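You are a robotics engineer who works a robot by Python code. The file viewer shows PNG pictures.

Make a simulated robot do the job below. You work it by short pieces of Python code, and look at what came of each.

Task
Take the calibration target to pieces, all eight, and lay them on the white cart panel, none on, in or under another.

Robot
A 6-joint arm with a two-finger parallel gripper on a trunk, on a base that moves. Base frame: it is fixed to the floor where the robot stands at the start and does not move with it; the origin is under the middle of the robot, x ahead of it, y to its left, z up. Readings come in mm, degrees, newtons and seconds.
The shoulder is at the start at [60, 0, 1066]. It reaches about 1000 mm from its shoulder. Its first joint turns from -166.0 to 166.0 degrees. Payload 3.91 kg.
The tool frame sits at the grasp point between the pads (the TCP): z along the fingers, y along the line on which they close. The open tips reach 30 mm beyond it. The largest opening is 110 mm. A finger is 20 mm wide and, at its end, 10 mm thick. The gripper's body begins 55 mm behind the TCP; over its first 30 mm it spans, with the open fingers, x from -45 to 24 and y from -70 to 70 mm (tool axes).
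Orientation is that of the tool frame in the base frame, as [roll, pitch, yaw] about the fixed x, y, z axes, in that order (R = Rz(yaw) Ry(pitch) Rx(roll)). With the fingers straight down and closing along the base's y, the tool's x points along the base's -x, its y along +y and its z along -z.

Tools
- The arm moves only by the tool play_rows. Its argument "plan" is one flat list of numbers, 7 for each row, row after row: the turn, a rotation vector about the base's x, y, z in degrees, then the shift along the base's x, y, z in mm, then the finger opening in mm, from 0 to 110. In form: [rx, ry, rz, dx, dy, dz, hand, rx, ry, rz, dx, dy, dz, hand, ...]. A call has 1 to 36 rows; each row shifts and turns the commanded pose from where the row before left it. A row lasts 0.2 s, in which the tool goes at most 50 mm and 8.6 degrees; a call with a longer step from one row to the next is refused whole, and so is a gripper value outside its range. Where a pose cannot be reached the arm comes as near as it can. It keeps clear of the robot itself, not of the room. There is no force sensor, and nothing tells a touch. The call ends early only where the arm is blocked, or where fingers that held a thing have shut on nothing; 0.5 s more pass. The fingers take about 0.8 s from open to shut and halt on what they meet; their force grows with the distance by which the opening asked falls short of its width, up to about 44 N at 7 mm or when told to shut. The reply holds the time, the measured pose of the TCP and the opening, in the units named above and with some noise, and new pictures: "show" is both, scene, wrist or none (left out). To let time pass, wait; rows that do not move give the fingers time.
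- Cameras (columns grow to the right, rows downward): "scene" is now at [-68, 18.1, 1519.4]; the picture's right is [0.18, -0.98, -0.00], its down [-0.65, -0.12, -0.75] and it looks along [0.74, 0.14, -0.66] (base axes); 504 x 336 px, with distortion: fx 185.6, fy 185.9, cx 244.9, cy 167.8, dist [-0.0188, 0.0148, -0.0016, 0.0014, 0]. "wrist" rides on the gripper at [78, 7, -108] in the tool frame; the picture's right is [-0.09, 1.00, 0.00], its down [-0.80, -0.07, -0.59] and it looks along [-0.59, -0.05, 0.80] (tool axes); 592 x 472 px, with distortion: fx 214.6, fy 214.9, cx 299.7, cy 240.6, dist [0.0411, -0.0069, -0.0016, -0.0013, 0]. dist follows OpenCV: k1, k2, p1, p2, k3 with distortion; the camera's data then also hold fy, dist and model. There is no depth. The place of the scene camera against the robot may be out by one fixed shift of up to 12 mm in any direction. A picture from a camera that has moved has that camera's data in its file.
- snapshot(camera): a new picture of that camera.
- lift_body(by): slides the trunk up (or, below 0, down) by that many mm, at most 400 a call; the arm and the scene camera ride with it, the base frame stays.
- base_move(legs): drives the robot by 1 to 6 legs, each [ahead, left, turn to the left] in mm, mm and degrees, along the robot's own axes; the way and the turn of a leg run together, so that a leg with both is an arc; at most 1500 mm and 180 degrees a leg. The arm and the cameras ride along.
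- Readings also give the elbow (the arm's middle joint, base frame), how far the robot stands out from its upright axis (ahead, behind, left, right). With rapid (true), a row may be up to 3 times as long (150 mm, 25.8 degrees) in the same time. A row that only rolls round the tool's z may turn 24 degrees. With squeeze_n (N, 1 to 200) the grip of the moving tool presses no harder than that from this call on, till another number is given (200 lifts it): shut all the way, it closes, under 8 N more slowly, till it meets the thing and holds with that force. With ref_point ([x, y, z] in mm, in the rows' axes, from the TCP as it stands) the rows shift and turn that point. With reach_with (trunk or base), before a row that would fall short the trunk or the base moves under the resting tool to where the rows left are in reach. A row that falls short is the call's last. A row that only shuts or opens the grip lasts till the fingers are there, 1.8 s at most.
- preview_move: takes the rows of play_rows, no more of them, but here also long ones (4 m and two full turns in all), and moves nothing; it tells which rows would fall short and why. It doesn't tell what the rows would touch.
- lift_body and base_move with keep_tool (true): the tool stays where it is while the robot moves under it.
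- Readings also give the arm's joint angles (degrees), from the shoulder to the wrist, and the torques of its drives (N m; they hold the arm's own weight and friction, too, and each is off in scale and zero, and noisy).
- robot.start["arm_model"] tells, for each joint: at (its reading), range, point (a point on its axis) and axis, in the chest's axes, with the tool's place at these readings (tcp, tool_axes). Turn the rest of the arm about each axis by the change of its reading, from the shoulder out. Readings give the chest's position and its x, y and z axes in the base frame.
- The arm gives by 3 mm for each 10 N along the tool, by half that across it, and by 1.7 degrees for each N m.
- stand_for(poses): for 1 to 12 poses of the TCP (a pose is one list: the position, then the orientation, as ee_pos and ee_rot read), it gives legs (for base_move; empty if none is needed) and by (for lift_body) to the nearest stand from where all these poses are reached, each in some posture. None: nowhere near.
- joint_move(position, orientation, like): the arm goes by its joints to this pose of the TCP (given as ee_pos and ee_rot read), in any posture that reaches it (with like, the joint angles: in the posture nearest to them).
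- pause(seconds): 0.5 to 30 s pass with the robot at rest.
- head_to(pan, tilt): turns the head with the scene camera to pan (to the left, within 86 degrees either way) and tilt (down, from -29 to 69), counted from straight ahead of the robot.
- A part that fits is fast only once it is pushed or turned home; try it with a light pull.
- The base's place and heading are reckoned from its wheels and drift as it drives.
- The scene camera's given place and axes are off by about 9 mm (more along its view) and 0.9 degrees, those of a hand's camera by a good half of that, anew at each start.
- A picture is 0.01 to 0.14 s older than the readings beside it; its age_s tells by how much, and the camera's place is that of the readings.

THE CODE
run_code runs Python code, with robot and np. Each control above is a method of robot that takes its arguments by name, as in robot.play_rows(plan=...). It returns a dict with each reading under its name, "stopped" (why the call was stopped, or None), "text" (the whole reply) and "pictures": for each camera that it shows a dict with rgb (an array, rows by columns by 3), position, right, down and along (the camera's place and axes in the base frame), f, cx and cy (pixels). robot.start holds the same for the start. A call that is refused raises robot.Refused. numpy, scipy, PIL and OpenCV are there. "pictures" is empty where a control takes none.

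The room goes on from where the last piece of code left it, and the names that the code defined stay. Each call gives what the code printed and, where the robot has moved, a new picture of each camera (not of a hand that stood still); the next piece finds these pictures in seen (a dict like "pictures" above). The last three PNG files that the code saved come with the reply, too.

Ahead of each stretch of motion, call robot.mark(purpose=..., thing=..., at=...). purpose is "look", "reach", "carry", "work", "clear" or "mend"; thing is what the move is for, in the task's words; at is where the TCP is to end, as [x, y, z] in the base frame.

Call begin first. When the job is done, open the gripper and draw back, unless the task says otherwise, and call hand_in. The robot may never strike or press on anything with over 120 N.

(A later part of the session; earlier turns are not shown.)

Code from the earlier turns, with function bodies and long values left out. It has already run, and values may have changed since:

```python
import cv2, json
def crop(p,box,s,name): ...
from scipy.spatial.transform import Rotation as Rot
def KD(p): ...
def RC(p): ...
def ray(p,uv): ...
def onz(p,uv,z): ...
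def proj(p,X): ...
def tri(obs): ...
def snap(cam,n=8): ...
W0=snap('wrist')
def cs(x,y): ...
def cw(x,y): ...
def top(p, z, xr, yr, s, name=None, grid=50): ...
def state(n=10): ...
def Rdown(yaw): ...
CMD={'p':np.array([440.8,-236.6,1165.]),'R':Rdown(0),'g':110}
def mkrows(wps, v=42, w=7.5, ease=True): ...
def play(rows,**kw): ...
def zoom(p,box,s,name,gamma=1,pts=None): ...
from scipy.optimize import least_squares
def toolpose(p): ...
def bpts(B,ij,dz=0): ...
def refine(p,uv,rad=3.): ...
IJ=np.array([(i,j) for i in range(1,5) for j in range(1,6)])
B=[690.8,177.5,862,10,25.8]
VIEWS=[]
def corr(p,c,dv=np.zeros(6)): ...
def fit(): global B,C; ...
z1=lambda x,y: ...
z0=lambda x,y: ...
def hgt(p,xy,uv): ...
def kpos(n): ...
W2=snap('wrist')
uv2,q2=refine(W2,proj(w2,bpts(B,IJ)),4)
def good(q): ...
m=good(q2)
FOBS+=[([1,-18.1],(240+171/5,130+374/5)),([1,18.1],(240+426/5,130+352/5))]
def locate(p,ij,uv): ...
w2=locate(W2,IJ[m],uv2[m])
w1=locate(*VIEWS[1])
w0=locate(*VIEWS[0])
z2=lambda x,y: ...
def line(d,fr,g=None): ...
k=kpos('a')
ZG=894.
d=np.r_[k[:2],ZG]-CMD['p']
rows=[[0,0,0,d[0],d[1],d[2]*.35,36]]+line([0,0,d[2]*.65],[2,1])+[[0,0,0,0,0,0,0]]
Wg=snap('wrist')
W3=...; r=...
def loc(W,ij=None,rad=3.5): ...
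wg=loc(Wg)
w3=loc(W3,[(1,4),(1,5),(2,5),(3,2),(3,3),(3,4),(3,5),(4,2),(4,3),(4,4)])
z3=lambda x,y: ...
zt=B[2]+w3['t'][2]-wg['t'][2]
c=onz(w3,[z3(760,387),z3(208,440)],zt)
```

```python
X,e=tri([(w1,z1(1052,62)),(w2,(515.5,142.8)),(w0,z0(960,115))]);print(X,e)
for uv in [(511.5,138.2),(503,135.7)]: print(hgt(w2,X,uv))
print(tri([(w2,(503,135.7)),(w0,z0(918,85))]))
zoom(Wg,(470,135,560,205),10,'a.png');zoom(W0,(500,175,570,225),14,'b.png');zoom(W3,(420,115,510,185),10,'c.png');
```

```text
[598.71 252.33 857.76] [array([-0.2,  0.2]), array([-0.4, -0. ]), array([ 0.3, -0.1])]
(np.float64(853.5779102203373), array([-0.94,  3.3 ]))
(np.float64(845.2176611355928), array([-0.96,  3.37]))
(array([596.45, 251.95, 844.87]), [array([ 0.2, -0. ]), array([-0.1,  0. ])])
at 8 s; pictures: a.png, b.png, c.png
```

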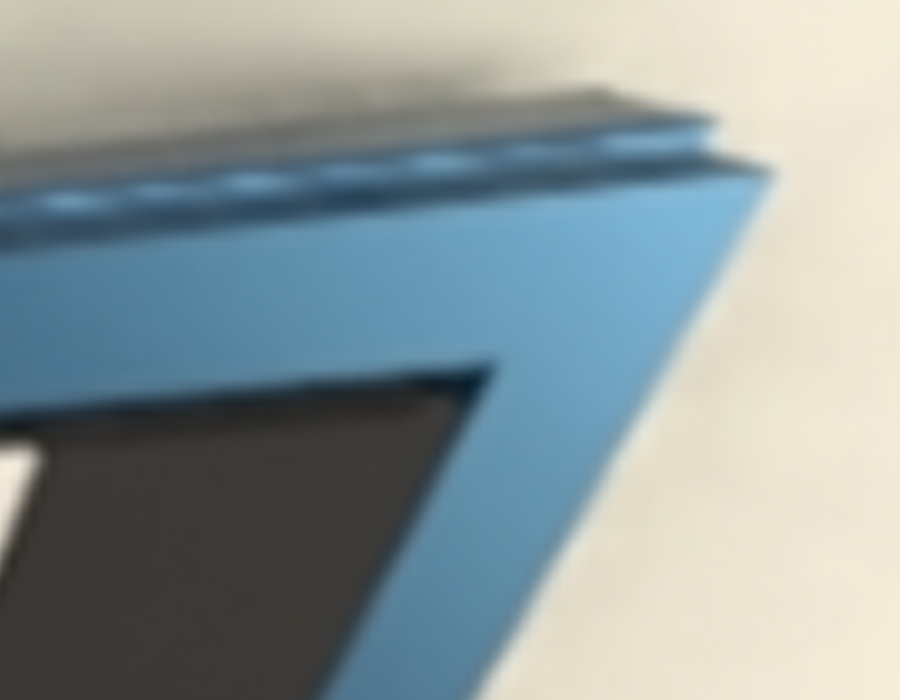

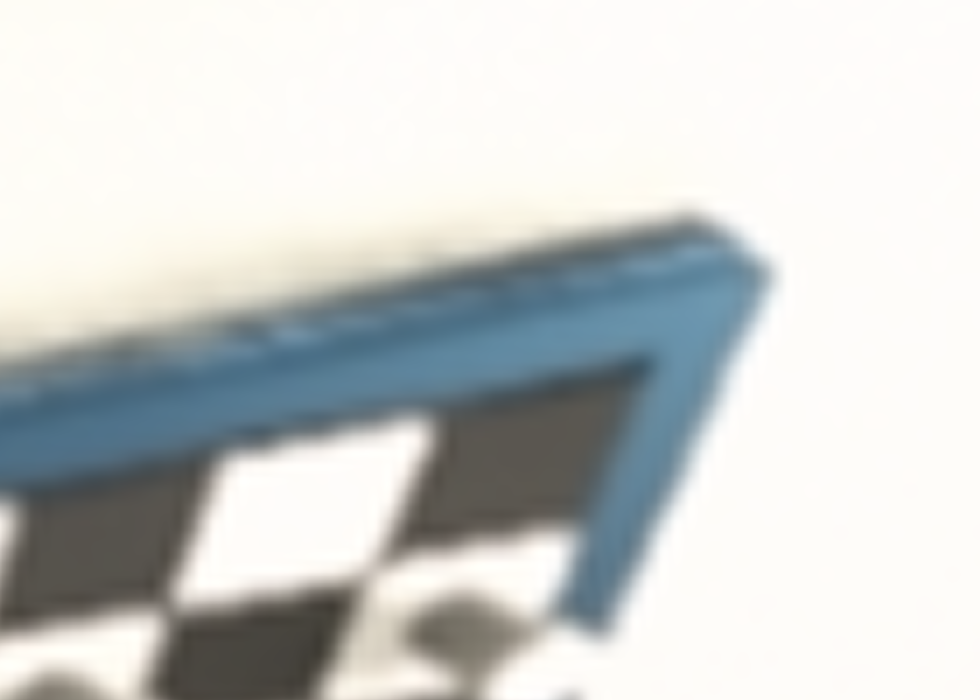

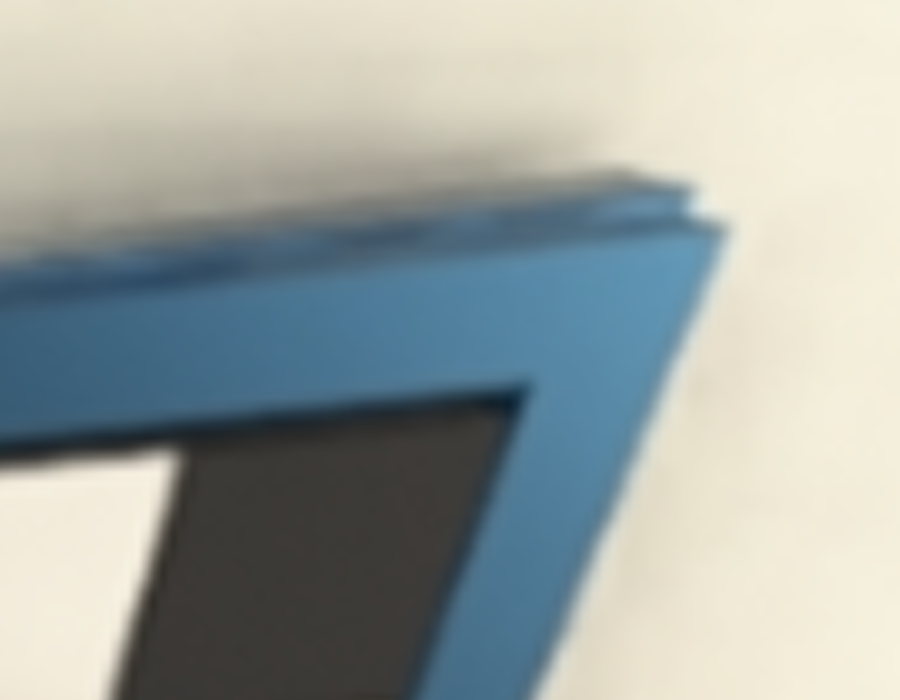

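```python
ZP=885.5
def curve(wps,r=18,n=4):
    # round the corners of a waypoint path
    P=[(CMD['p'],CMD['R'],CMD['g'])]+[(np.array(a,float),b,c) for a,b,c in wps];out=[]
    def mix(A,Bq,t): return (A[0]+(Bq[0]-A[0])*t,Rot.from_rotvec((Bq[1]*A[1].inv()).as_rotvec()*t)*A[1],A[2]+(Bq[2]-A[2])*t)
    for i in range(1,len(P)-1):
        a=mix(P[i],P[i-1],min(.5,r/np.linalg.norm(P[i][0]-P[i-1][0])));b=mix(P[i],P[i+1],min(.5,r/np.linalg.norm(P[i][0]-P[i+1][0])))
        for t in np.linspace(0,1,n+1): out.append(mix(mix(a,P[i],t),mix(P[i],b,t),t))
    return out+[P[-1]]
def carry(name,xy,yaw,zc=925,via=[]):
    robot.mark(purpose='carry',thing=name,at=[xy[0],xy[1],ZP])
    rows=mkrows(curve(via+[([xy[0],xy[1],zc],Rdown(yaw),0),([xy[0],xy[1],ZP+8],Rdown(yaw),0)]),v=30)+line([0,0,-8],[5.5,2.5],0)
    t=robot.preview_move(plan=[float(x) for row in rows for x in row])['text']
    assert 'every row is in reach' in t,t
    return play(rows)
r=carry('calibration target piece 1',(560,-5),0)
W=snap('wrist');zoom(W,(200,110,460,290),4,'a.png',.8);print(r['joint torques'])
```

```text
cmd [560.   -5.  885.5] | meas [559.1, -4.4, 887.1] [179.9, -0.3, 179.9] open 12.3 stopped None t 11.2
[-1.18, -21.93, -0.65, -5.48, -0.55, 0.02, 0.16]
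at 11 s; pictures: scene, wrist, a.png
```

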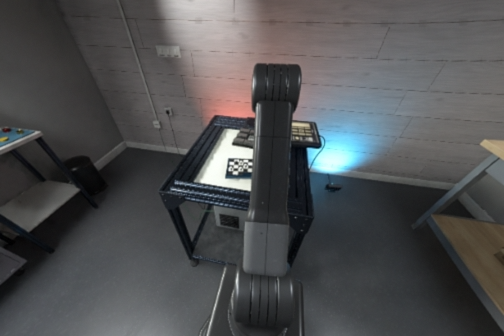

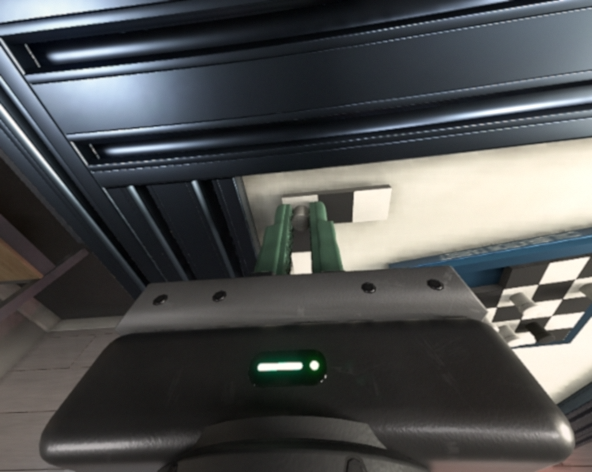

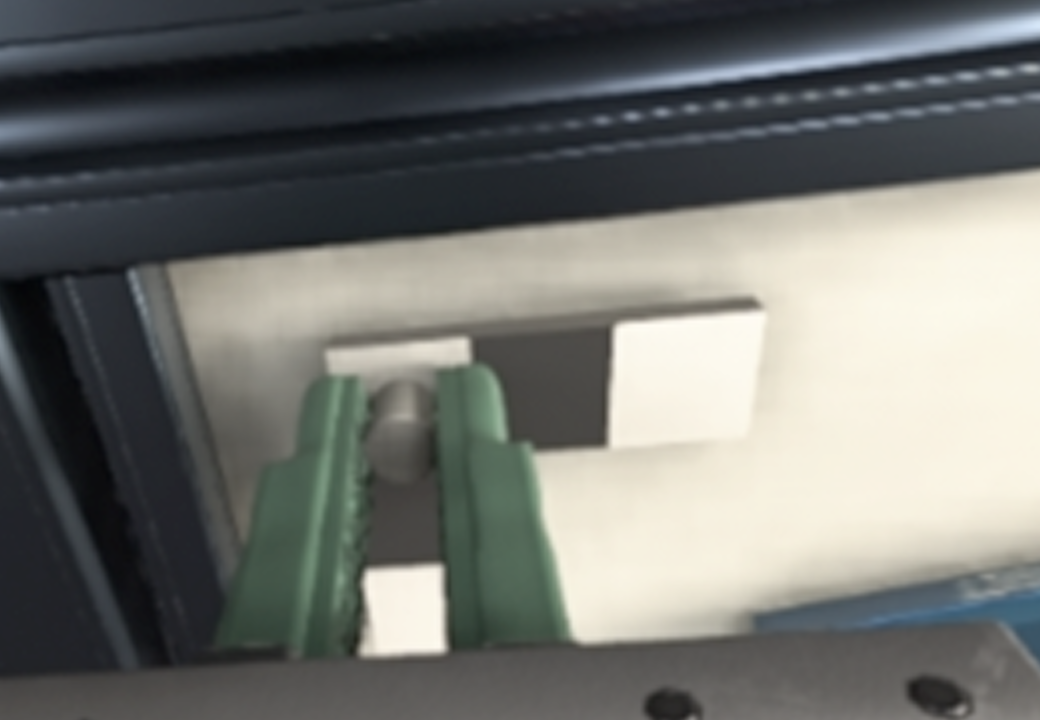

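```python
Wb=W
robot.mark(purpose='clear',thing='calibration target piece 1',at=[560,-5,925])
r=play([[0,0,0,0,0,0,30]])
Wa=snap('wrist')
def shift(Wb,Wa,box):
    a=Wb['rgb'][box[1]:box[3],box[0]:box[2]].mean(2).astype(np.float32);b=Wa['rgb'][box[1]:box[3],box[0]:box[2]].mean(2).astype(np.float32)
    cc,M=cv2.findTransformECC(a,b,np.eye(2,3,dtype=np.float32),cv2.MOTION_TRANSLATION);return cc,M[:,2]
print(shift(Wb,Wa,(340,178,400,230)),shift(Wb,Wa,(200,160,255,200)),r['joint torques'])
def reach(name,n,yaw,g=30,zc=930,zend=None,via=[],off=(0,0)):
    k=kpos(n)+np.r_[off,0];zend=ZG if zend is None else zend
    robot.mark(purpose='reach',thing=name,at=[k[0],k[1],ZG])
    p=CMD['p']
    rows=mkrows(curve([([p[0],p[1],zc],CMD['R'],CMD['g'])]+via+[([k[0],k[1],zc+5],Rdown(yaw),g),([k[0],k[1],zend+14],Rdown(yaw),g)]),v=32)+line([0,0,-14],[9,5],g)
    t=robot.preview_move(plan=[float(x) for row in rows for x in row])['text']
    assert 'every row is in reach' in t,t
    return play(rows)
r=reach('calibration target piece 2','g',9.7)
W=snap('wrist');w=loc(W)
zoom(W,(220,50,480,290),4,'a.png',.8,proj(w,kpos('g')+[0,0,16.5]));top(w,852,(560,880),(-60,360),2.5,'b.png');
```

```text
cmd [560.   -5.  885.5] | meas [559.1, -4.4, 887.4] [179.9, -0.3, 179.9] open 30.0 stopped None t 12.0
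(0.9446288749953959, array([-0.6 , -2.44], dtype=float32)) (0.9961519598087009, array([ 0.11, -0.13], dtype=float32)) [-0.68, -22.36, -0.8, -5.04, -0.42, -0.06, 0.07]
cmd [752.54 120.95 894.  ] | meas [751.7, 121.5, 895.6] [179.9, -0.1, -170.4] open 30.0 stopped None t 15.0
located [752.56 122.46 894.58] dv [ 1.25  0.75  0.26 -0.01 -0.02  0.06] n 6 rms 0.12852918703216212 cmd [752.54 120.95 894.  ]
at 15 s; pictures: scene, wrist, a.png, b.png
```

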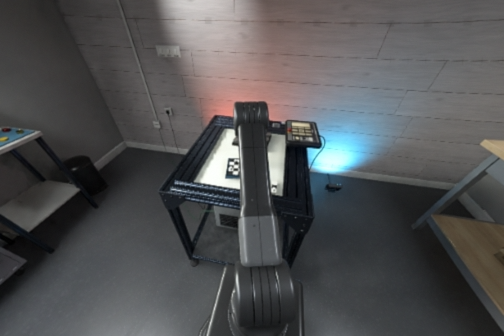

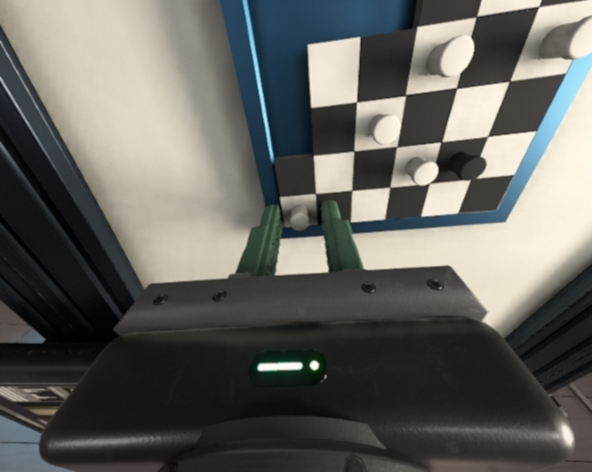

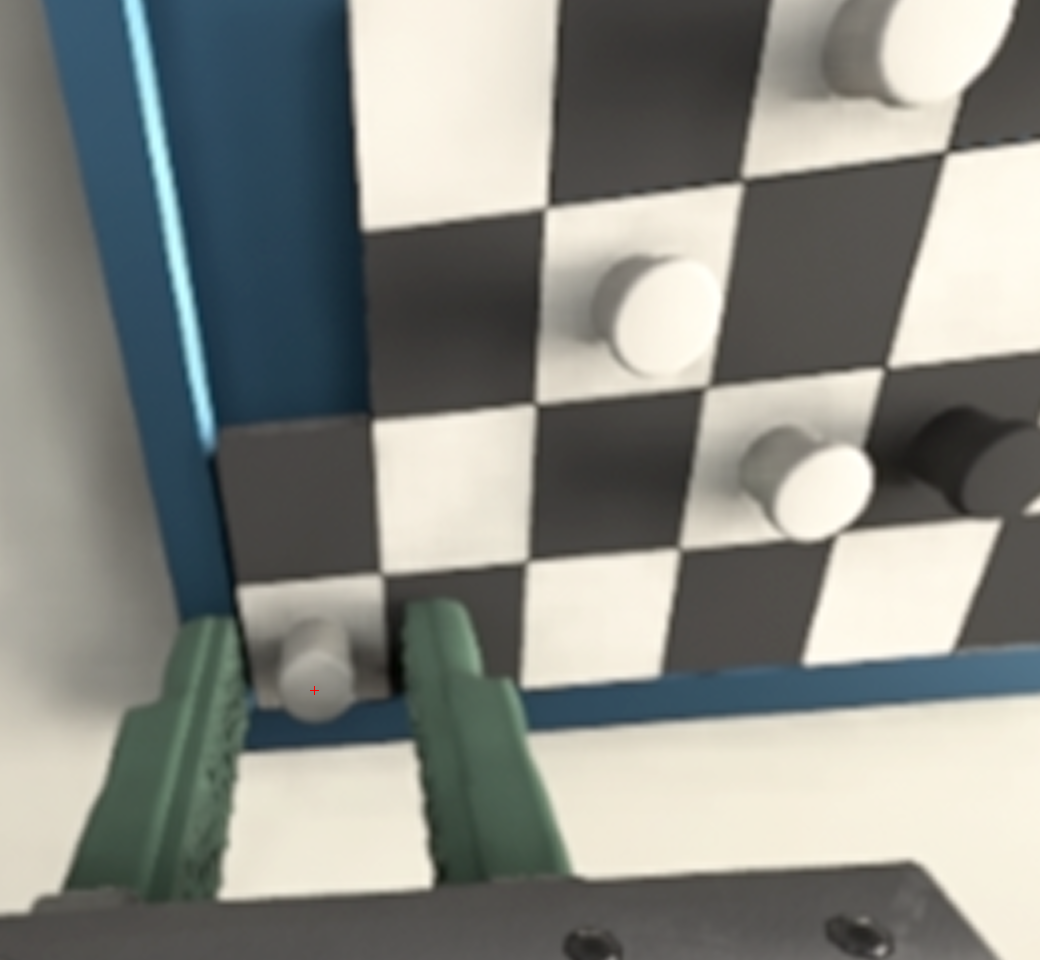

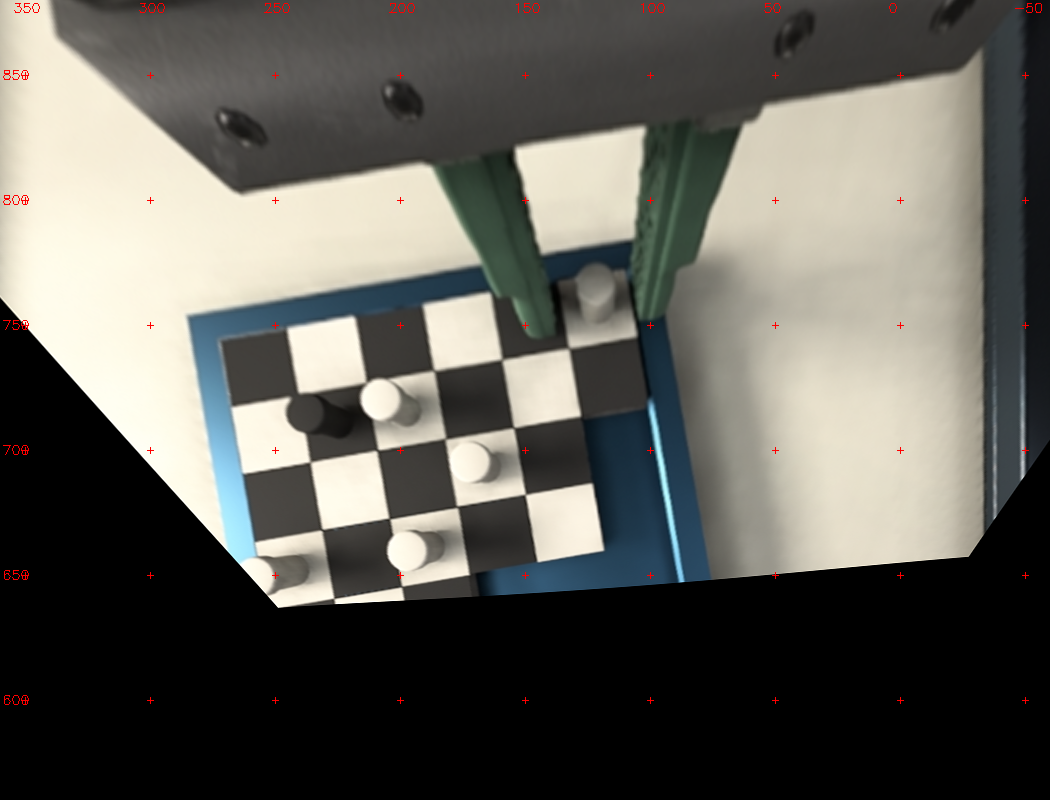

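```python
ZP=882.5
def pick(name,n,w,lift=38,k=None):
    global Wg
    k=kpos(n) if k is None else k
    CMD['p']=w['t'].copy()
    d=np.r_[k[:2],ZG]-CMD['p'];print('corr',d)
    r=play([[0,0,0,*d,20],[0,0,0,0,0,0,0]])
    Wg=snap('wrist')
    assert 9<r['opening']<15
    robot.mark(purpose='carry',thing=name,at=[k[0],k[1],ZG+lift])
    return play(line([0,0,lift],[3,6,10,13,6]))
r=pick('calibration target piece 2','g',w)
W=snap('wrist');w=corr(W,C);zoom(W,(220,50,480,290),4,'a.png',.8);
```

```text
corr [-0.02 -1.52 -0.58]
cmd [752.54 120.95 894.  ] | meas [750.6, 120.1, 894.5] [-180.0, -0.2, -170.4] open 12.4 stopped None t 15.9
cmd [752.54 120.95 932.  ] | meas [751.8, 120.2, 932.2] [-180.0, -0.2, -170.4] open 12.4 stopped None t 17.3
at 17 s; pictures: scene, wrist, a.png
```

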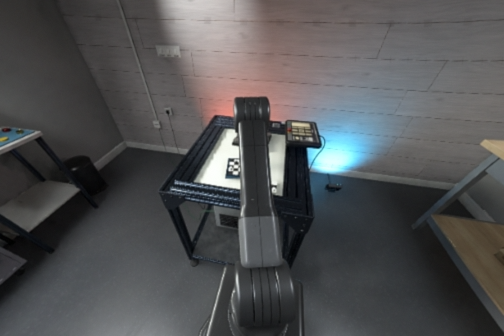

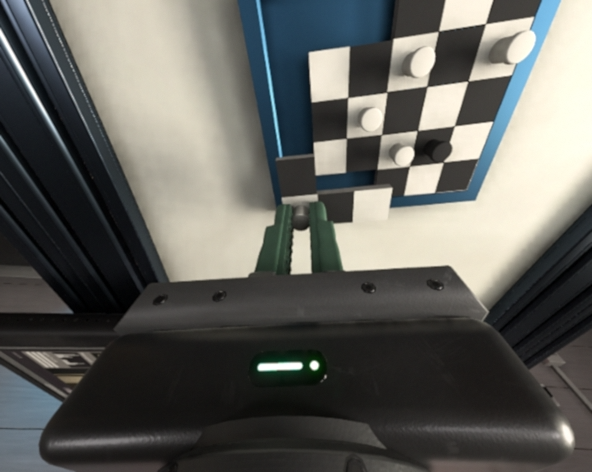

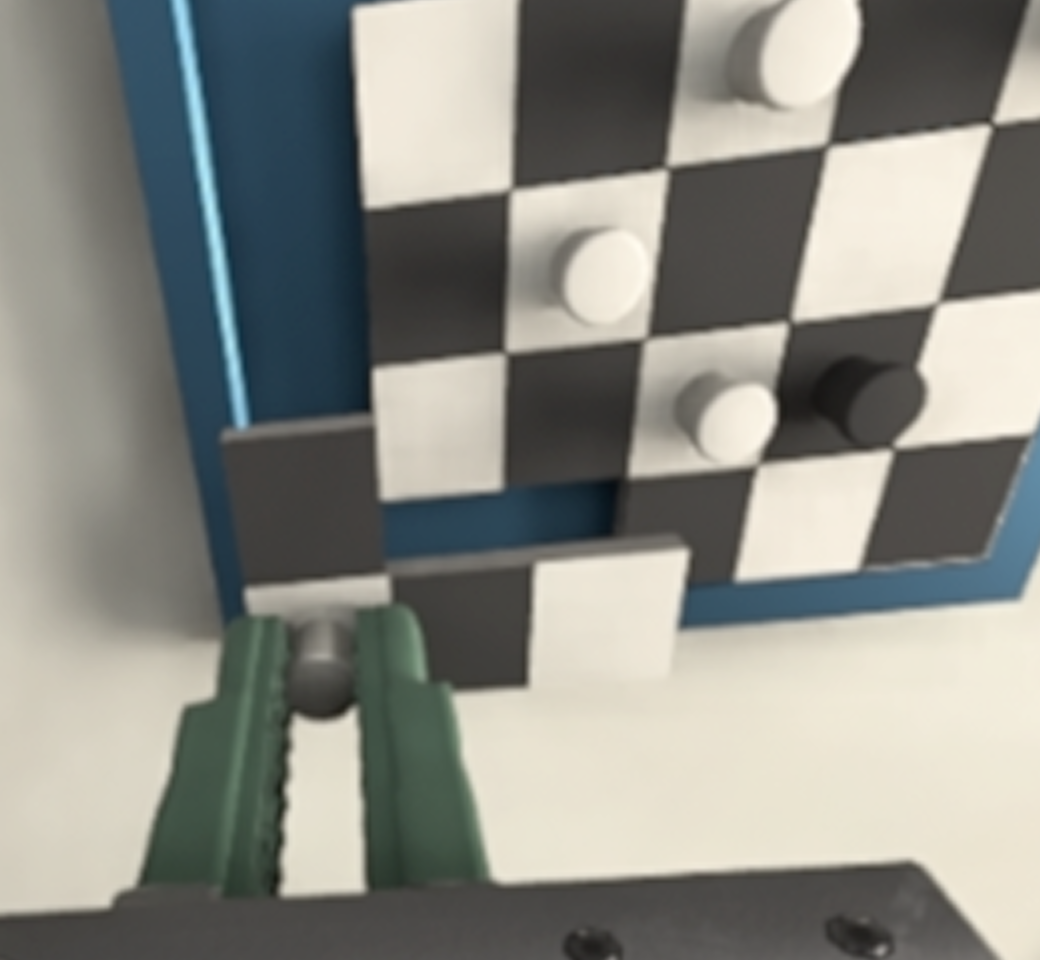

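```python
Wh=W
r=carry('calibration target piece 2',(688,-6),0,zc=922)
Wb=snap('wrist');zoom(Wb,(200,50,460,290),4,'a.png',.8);print(r['joint torques'])
print(shift(Wh,Wb,(340,188,370,220)))
```

```text
cmd [688.   -6.  882.5] | meas [688.1, -7.3, 883.2] [180.0, 0.0, -179.9] open 12.4 stopped None t 19.3
[-0.83, -28.1, -0.67, -7.07, -0.6, -0.09, 0.11]
(0.9986054546472721, array([-0.02, -0.05], dtype=float32))
at 19 s; pictures: scene, wrist, a.png
```

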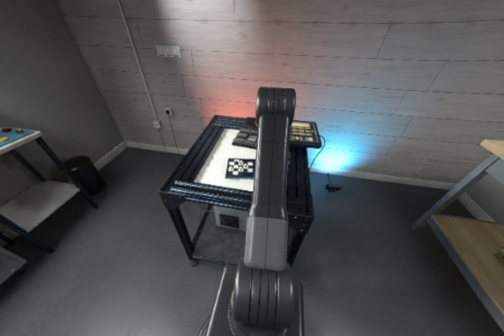

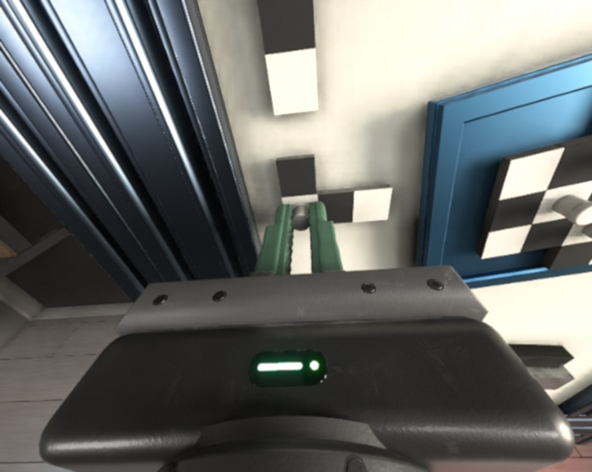

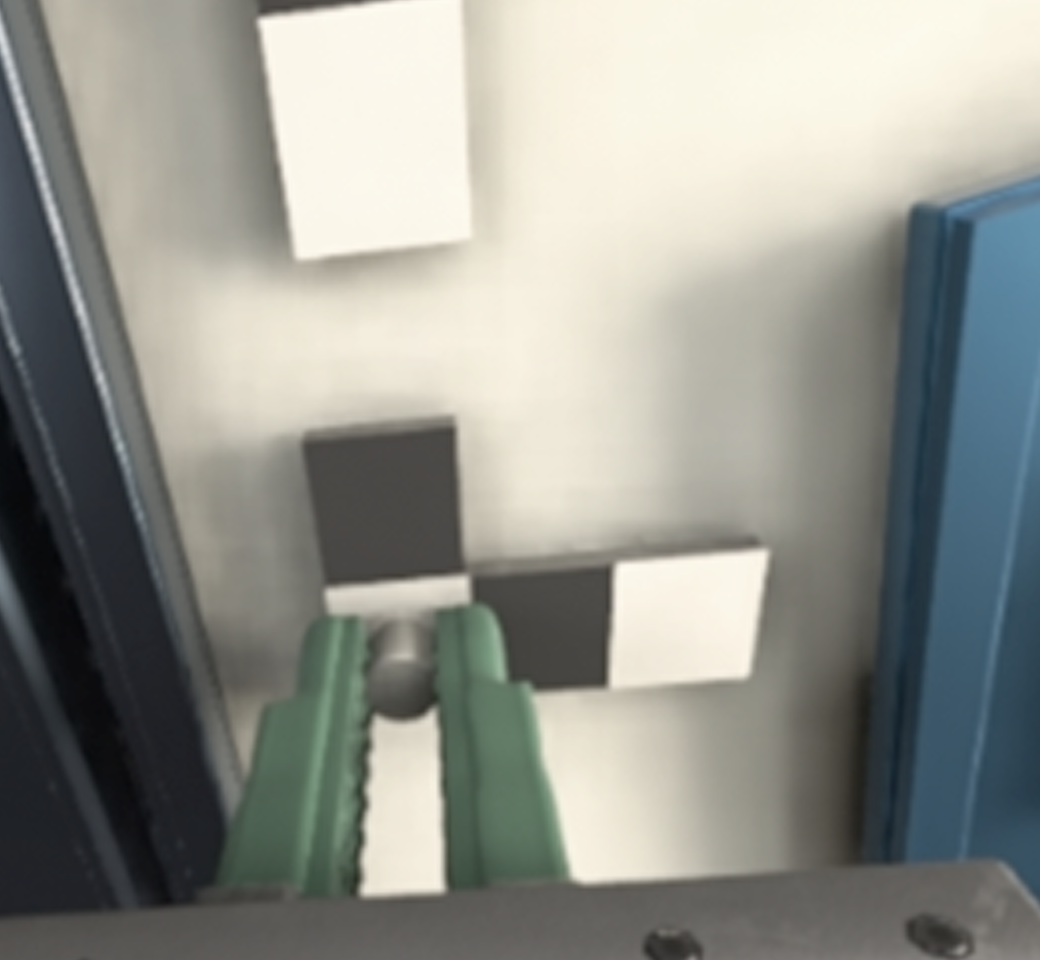

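```python
def release(name,box=None):
    global Wa
    p=CMD['p'];robot.mark(purpose='clear',thing=name,at=[p[0],p[1],930])
    r=play([[0,0,0,0,0,0,30]]);Wa=snap('wrist')
    if box:
        try: print('shift on release',shift(Wb,Wa,box),r['joint torques'])
        except Exception as e: print(e)
release('calibration target piece 2',(340,188,370,220))
r=reach('calibration target piece 3','d',9.7)
W=snap('wrist');w=loc(W)
zoom(W,(220,50,480,290),4,'a.png',.8,proj(w,kpos('d')+[0,0,15]));
```

```text
cmd [688.   -6.  882.5] | meas [688.0, -7.3, 883.5] [180.0, 0.0, -179.9] open 30.2 stopped None t 20.1
shift on release (0.9986342025555045, array([-0.2 , -0.83], dtype=float32)) [-0.94, -27.38, -0.77, -7.33, -0.57, 0.0, 0.09]
cmd [692.35 163.53 894.  ] | meas [693.3, 163.6, 893.9] [-179.8, 0.1, -170.3] open 30.2 stopped None t 23.5
located [692.64 164.66 893.4 ] dv [ 0.76  1.31 -0.12  0.02  0.01  0.02] n 5 rms 0.18233408421966044 cmd [692.35 163.53 894.  ]
at 23 s; pictures: scene, wrist, a.png
```

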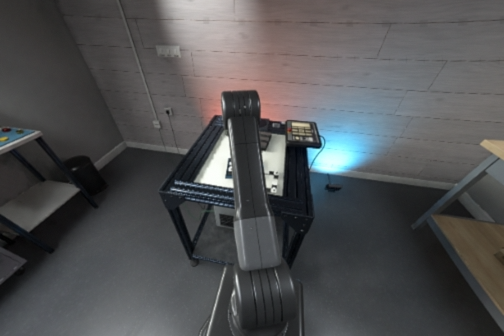

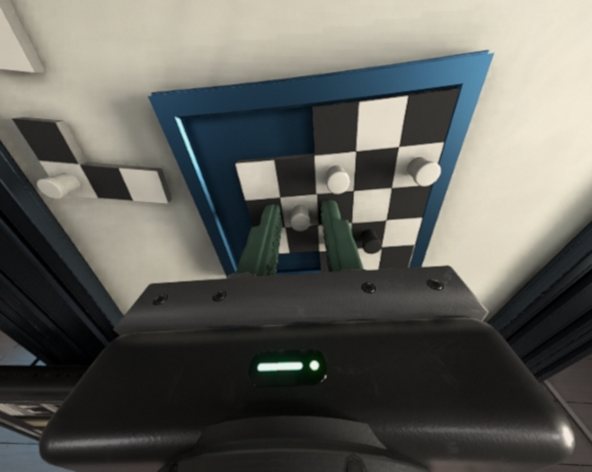

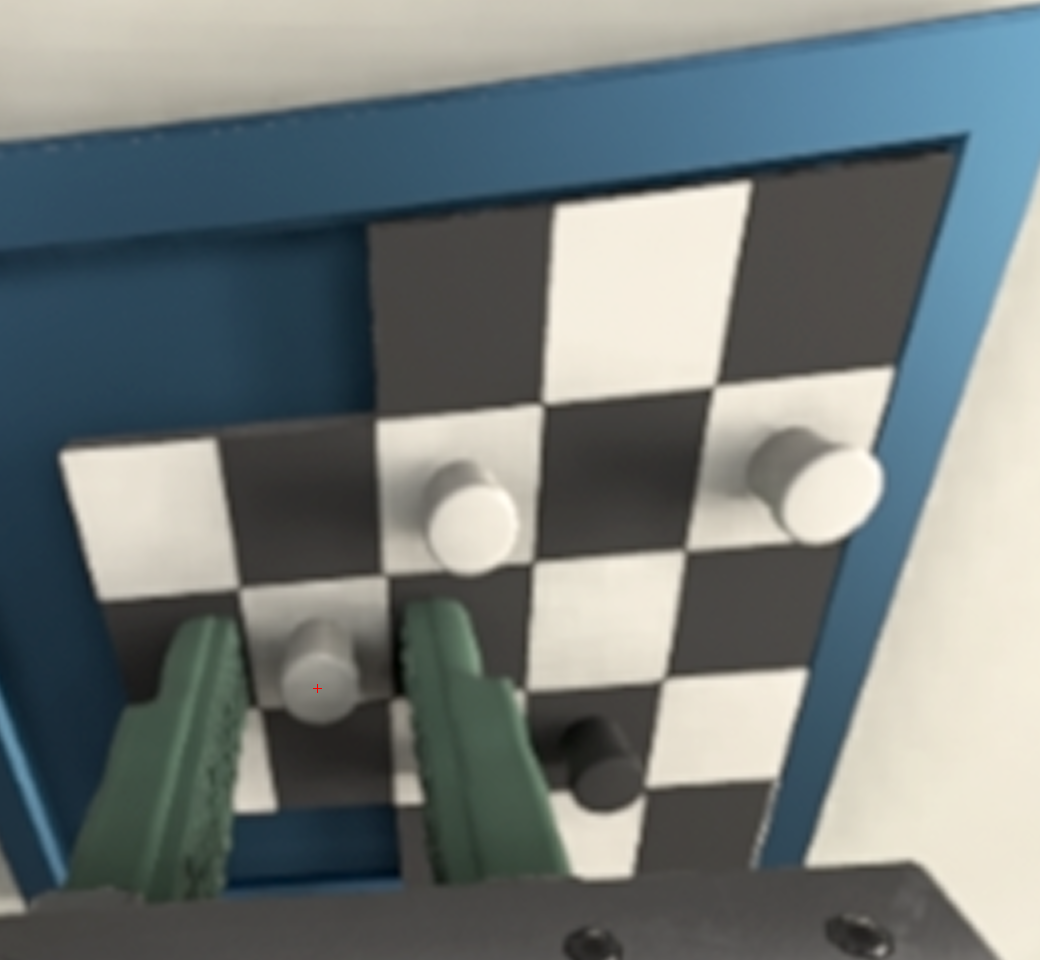

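```python
ZP=881.3
r=pick('calibration target piece 3','d',w,k=kpos('d')+[0,.6,0])
W=snap('wrist');w=corr(W,C);zoom(W,(220,50,480,290),4,'a.png',.8);
```

```text
corr [-0.29 -0.52  0.6 ]
cmd [692.35 164.13 894.  ] | meas [692.8, 160.9, 895.3] [-179.8, 0.0, -170.3] open 12.0 stopped None t 24.4
cmd [692.35 164.13 932.  ] | meas [691.0, 161.8, 933.7] [-179.8, 0.0, -170.3] open 12.0 stopped None t 25.8
at 26 s; pictures: scene, wrist, a.png
```

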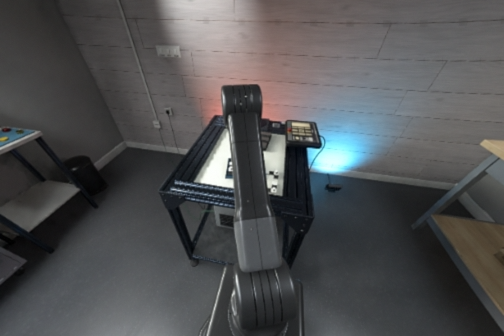

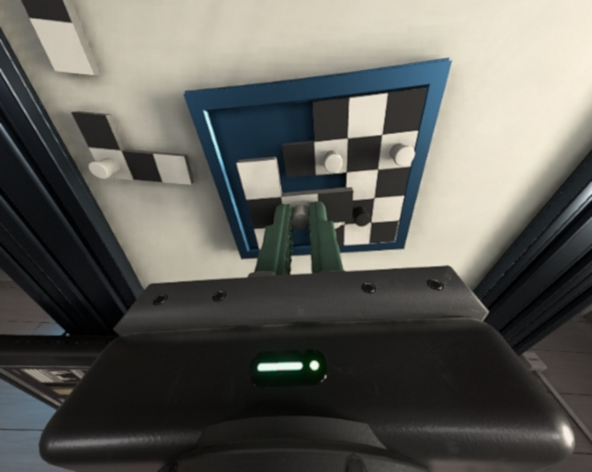

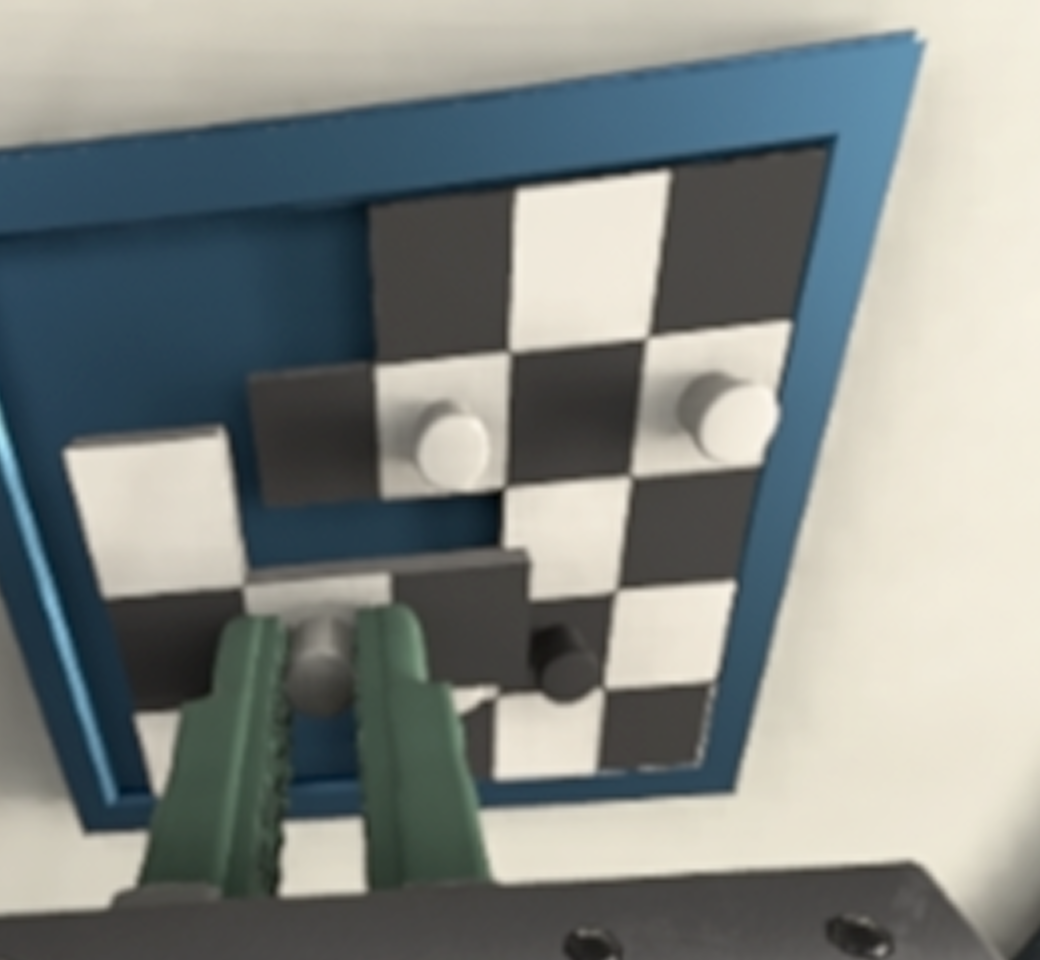

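```python
Wh=W
r=carry('calibration target piece 3',(765,22),0,zc=924)
Wb=snap('wrist');zoom(Wb,(200,50,460,290),4,'a.png',.8);print(r['joint torques'])
print(shift(Wh,Wb,(243,185,275,205)))
```

```text
cmd [765.   22.  881.3] | meas [763.2, 18.4, 884.2] [179.9, -0.2, -180.0] open 12.0 stopped None t 28.3
[-0.73, -30.81, -0.52, -8.5, -0.71, 0.01, 0.08]
(0.9881741350382786, array([-0.53,  0.13], dtype=float32))
at 28 s; pictures: scene, wrist, a.png
```

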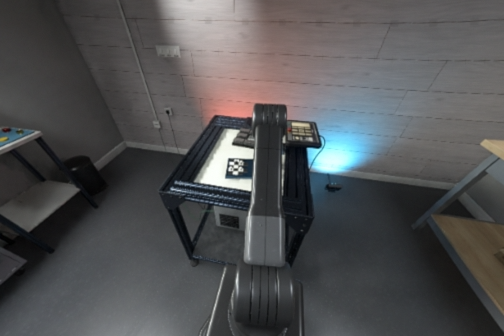

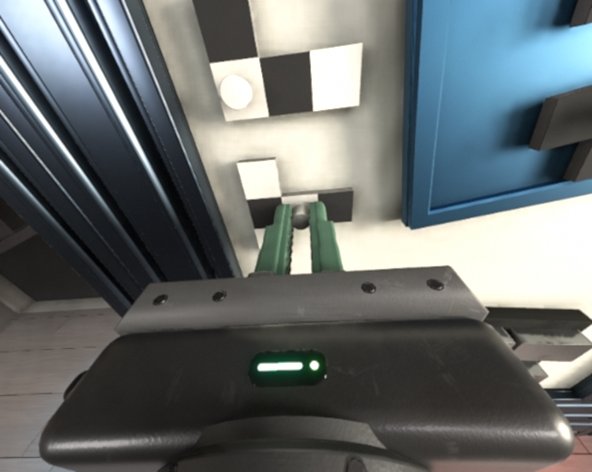

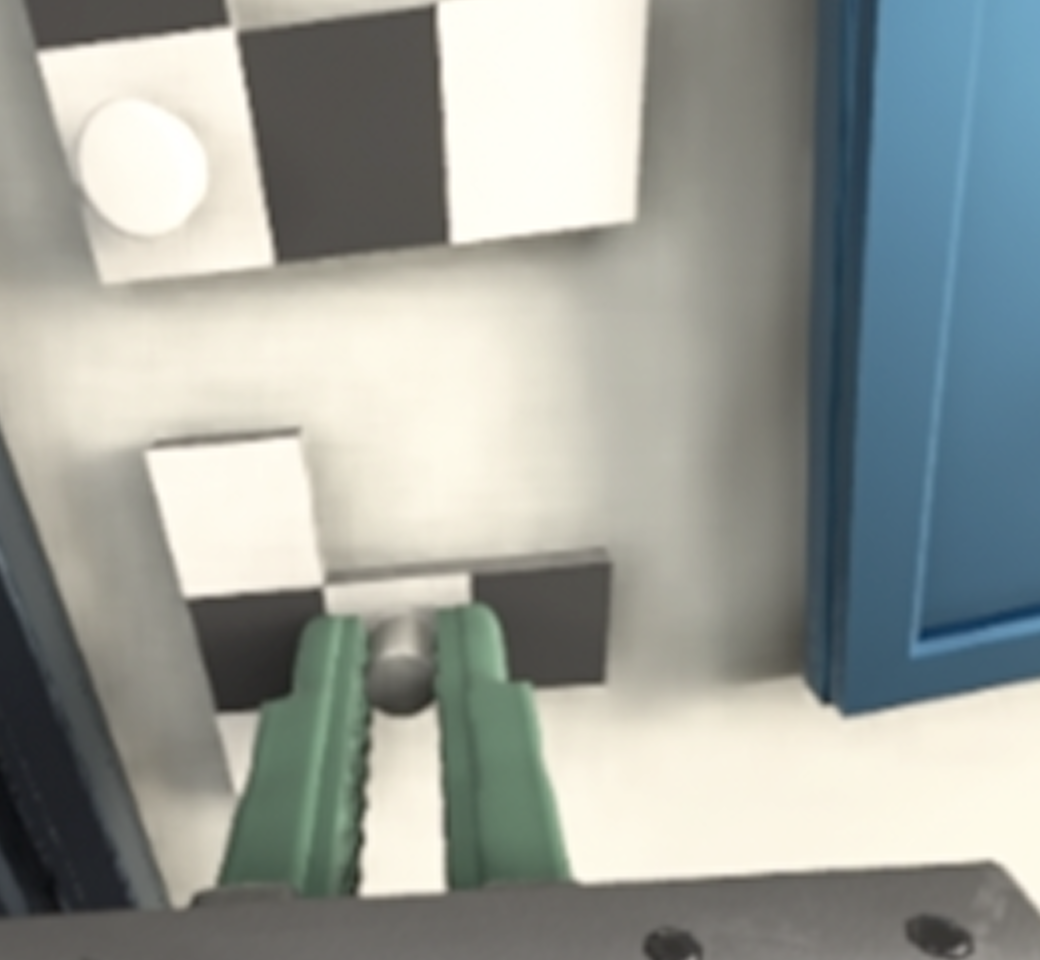

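```python
release('calibration target piece 3',(236,155,280,200))
r=reach('calibration target piece 4','b',9.7,off=(0,.6))
W=snap('wrist');w=loc(W,[(1,4),(1,5),(2,5),(3,5),(4,5),(4,4)])
zoom(W,(220,50,480,290),4,'a.png',.8,proj(w,kpos('b')+[0,0,15]));
```

```text
cmd [765.   22.  881.3] | meas [762.8, 20.0, 884.0] [-180.0, -0.2, -180.0] open 30.0 stopped None t 29.0
shift on release (0.9851670316272878, array([-0.23,  0.33], dtype=float32)) [-0.91, -30.72, -0.74, -8.08, -0.74, 0.02, 0.12]
cmd [662.26 185.43 894.  ] | meas [661.0, 183.6, 895.6] [-179.9, -0.1, -170.4] open 30.0 stopped None t 31.7
located [662.75 185.51 895.96] dv [ 0.52  0.01  0.21  0.   -0.   -0.  ] n 1 rms 0.010879528932458069 cmd [662.26 185.43 894.  ]
at 32 s; pictures: scene, wrist, a.png
```

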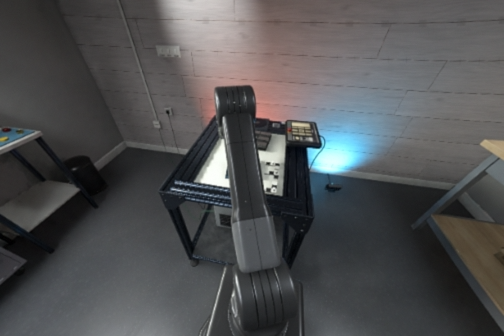

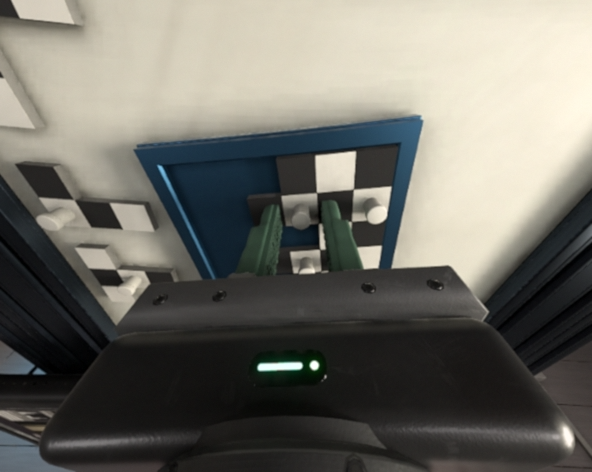

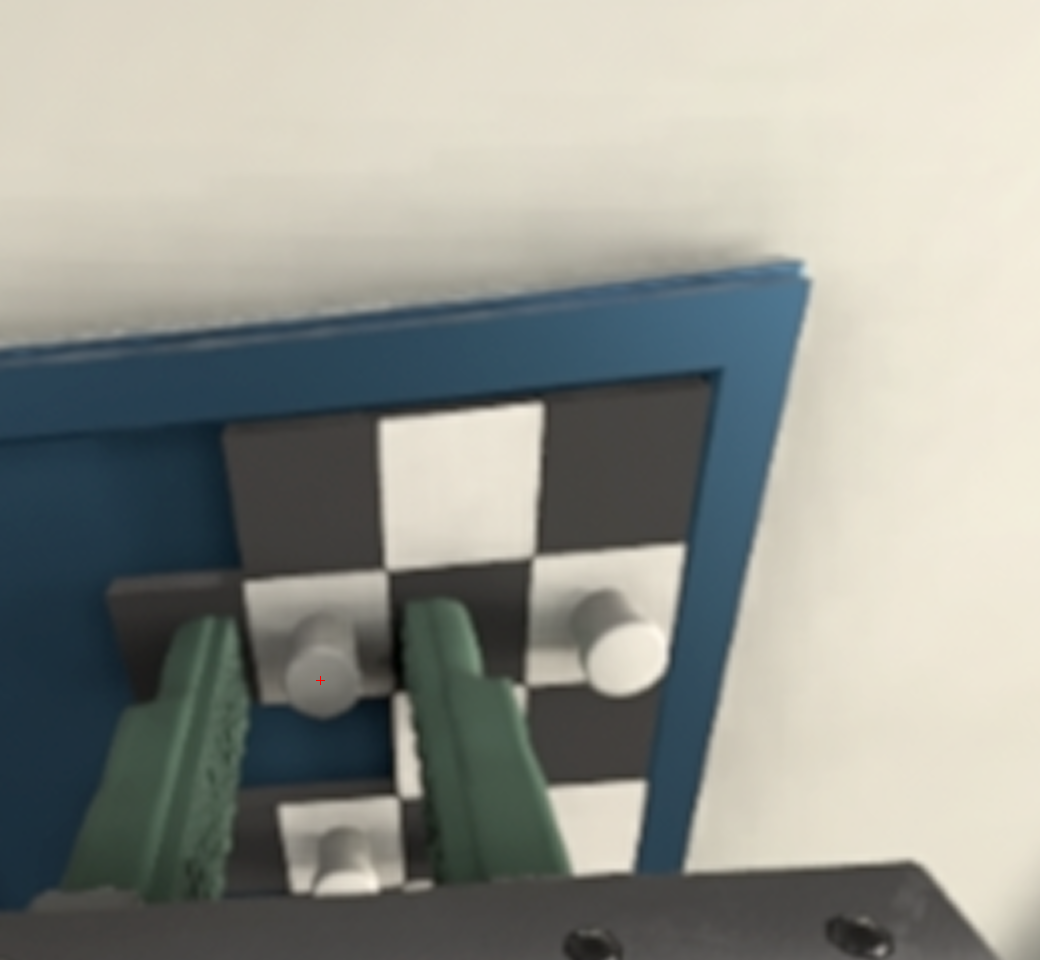

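```python
w['t'][2]-=.6
r=pick('calibration target piece 4','b',w,k=kpos('b')+[0,.6,0])
W=snap('wrist');w=corr(W,C);zoom(W,(220,50,480,290),4,'a.png',.8);
```

```text
corr [-0.49 -0.09 -1.36]
cmd [662.26 185.43 894.  ] | meas [661.3, 185.5, 894.0] [-179.9, -0.2, -170.4] open 11.9 stopped None t 32.3
cmd [662.26 185.43 932.  ] | meas [661.2, 184.4, 932.8] [-179.9, -0.1, -170.4] open 11.9 stopped None t 33.7
at 34 s; pictures: scene, wrist, a.png
```

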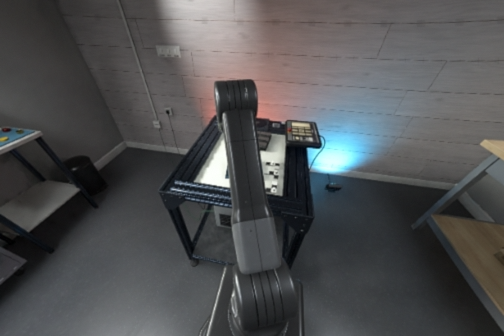

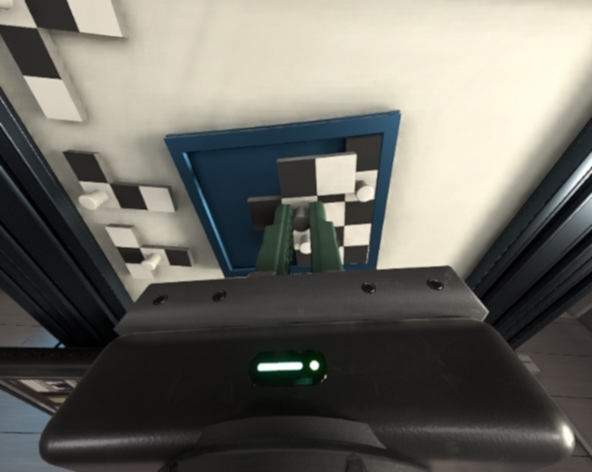

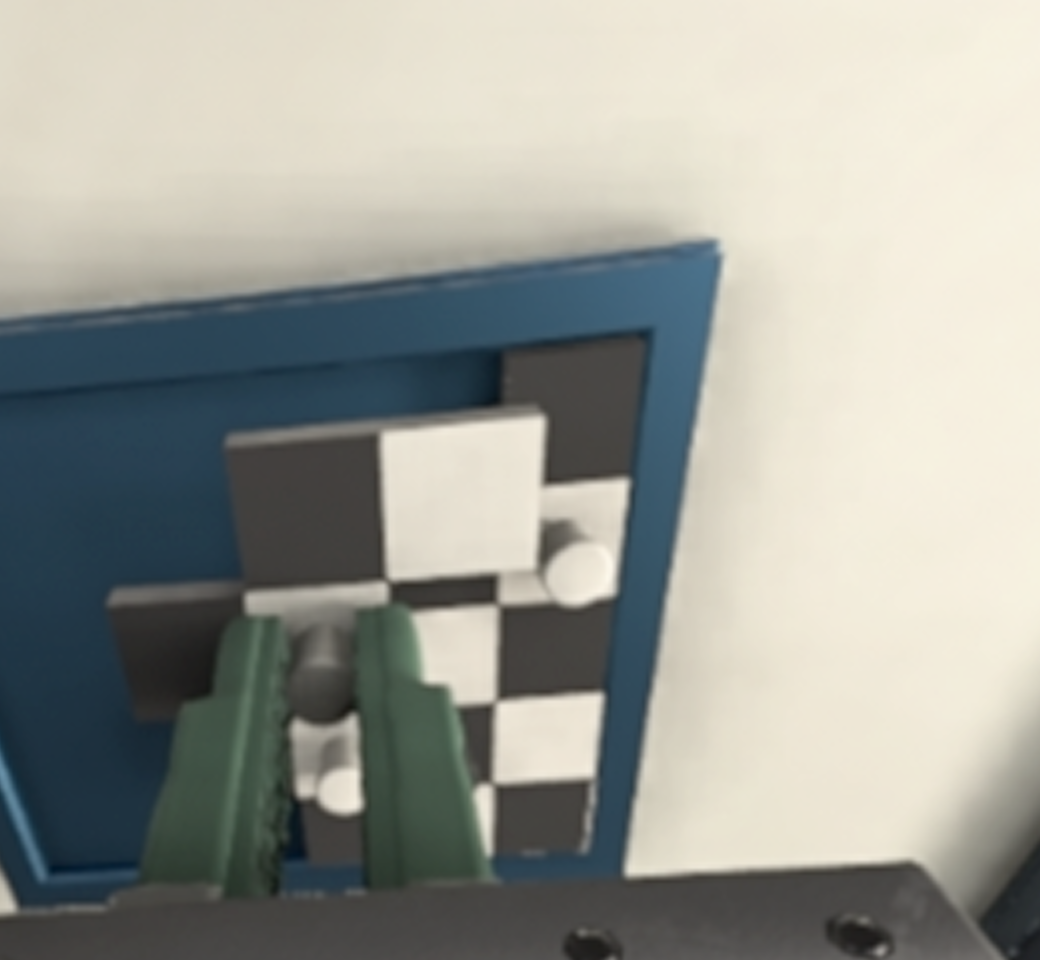

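```python
Wh=W
r=carry('calibration target piece 4',(586,328),0,zc=928)
Wb=snap('wrist');zoom(Wb,(200,50,460,290),4,'a.png',.8);print(r['joint torques'])
print(shift(Wh,Wb,(285,165,345,198)))
```

```text
cmd [586.  328.  881.3] | meas [584.3, 325.9, 882.5] [179.9, -0.2, 180.0] open 11.9 stopped None t 36.1
[-1.29, -26.14, -0.53, -6.8, -0.41, -0.15, 0.12]
(0.9616296318253614, array([-0.13,  0.61], dtype=float32))
at 36 s; pictures: scene, wrist, a.png
```

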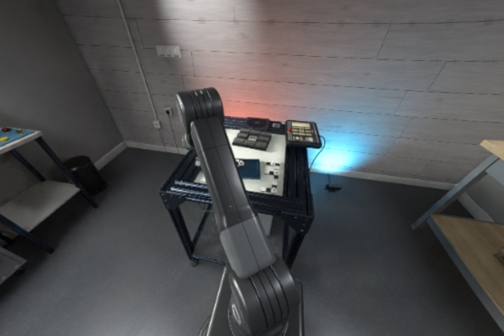

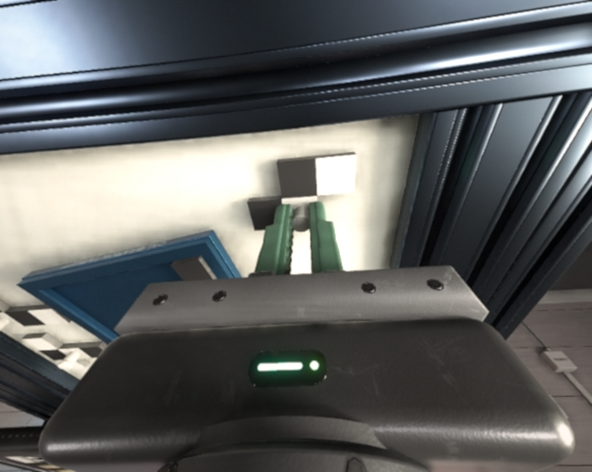

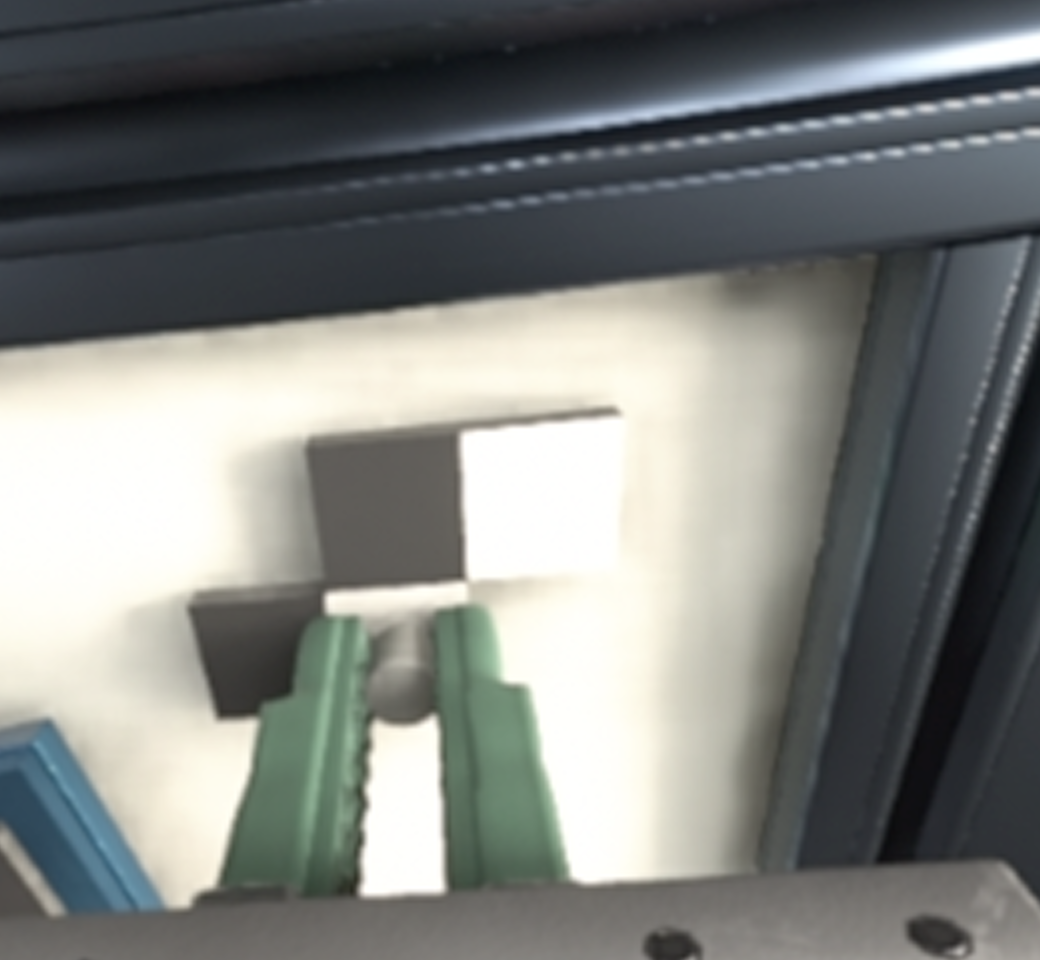

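```python
release('calibration target piece 4',(272,150,360,198))
r=reach('calibration target piece 5','c',9.7,off=(0,.6))
W=snap('wrist');w=loc(W,[(1,5),(2,5),(3,5),(3,4)])
zoom(W,(220,50,480,290),4,'a.png',.8,proj(w,kpos('c')+[0,0,15]));
```

```text
cmd [586.  328.  881.3] | meas [584.4, 325.8, 882.3] [-179.9, -0.4, 179.9] open 30.1 stopped None t 36.6
shift on release (0.9989908608014639, array([ 0.01, -0.06], dtype=float32)) [-0.32, -27.4, -0.72, -6.5, -0.5, -0.12, 0.06]
cmd [653.46 236.81 894.  ] | meas [652.1, 233.9, 894.2] [179.9, -0.4, -170.4] open 30.1 stopped None t 38.8
located [652.6  236.05 894.23] dv [ 0.41  1.37  0.33  0.01 -0.    0.01] n 1 rms 0.036228877679847636 cmd [653.46 236.81 894.  ]
at 39 s; pictures: scene, wrist, a.png
```

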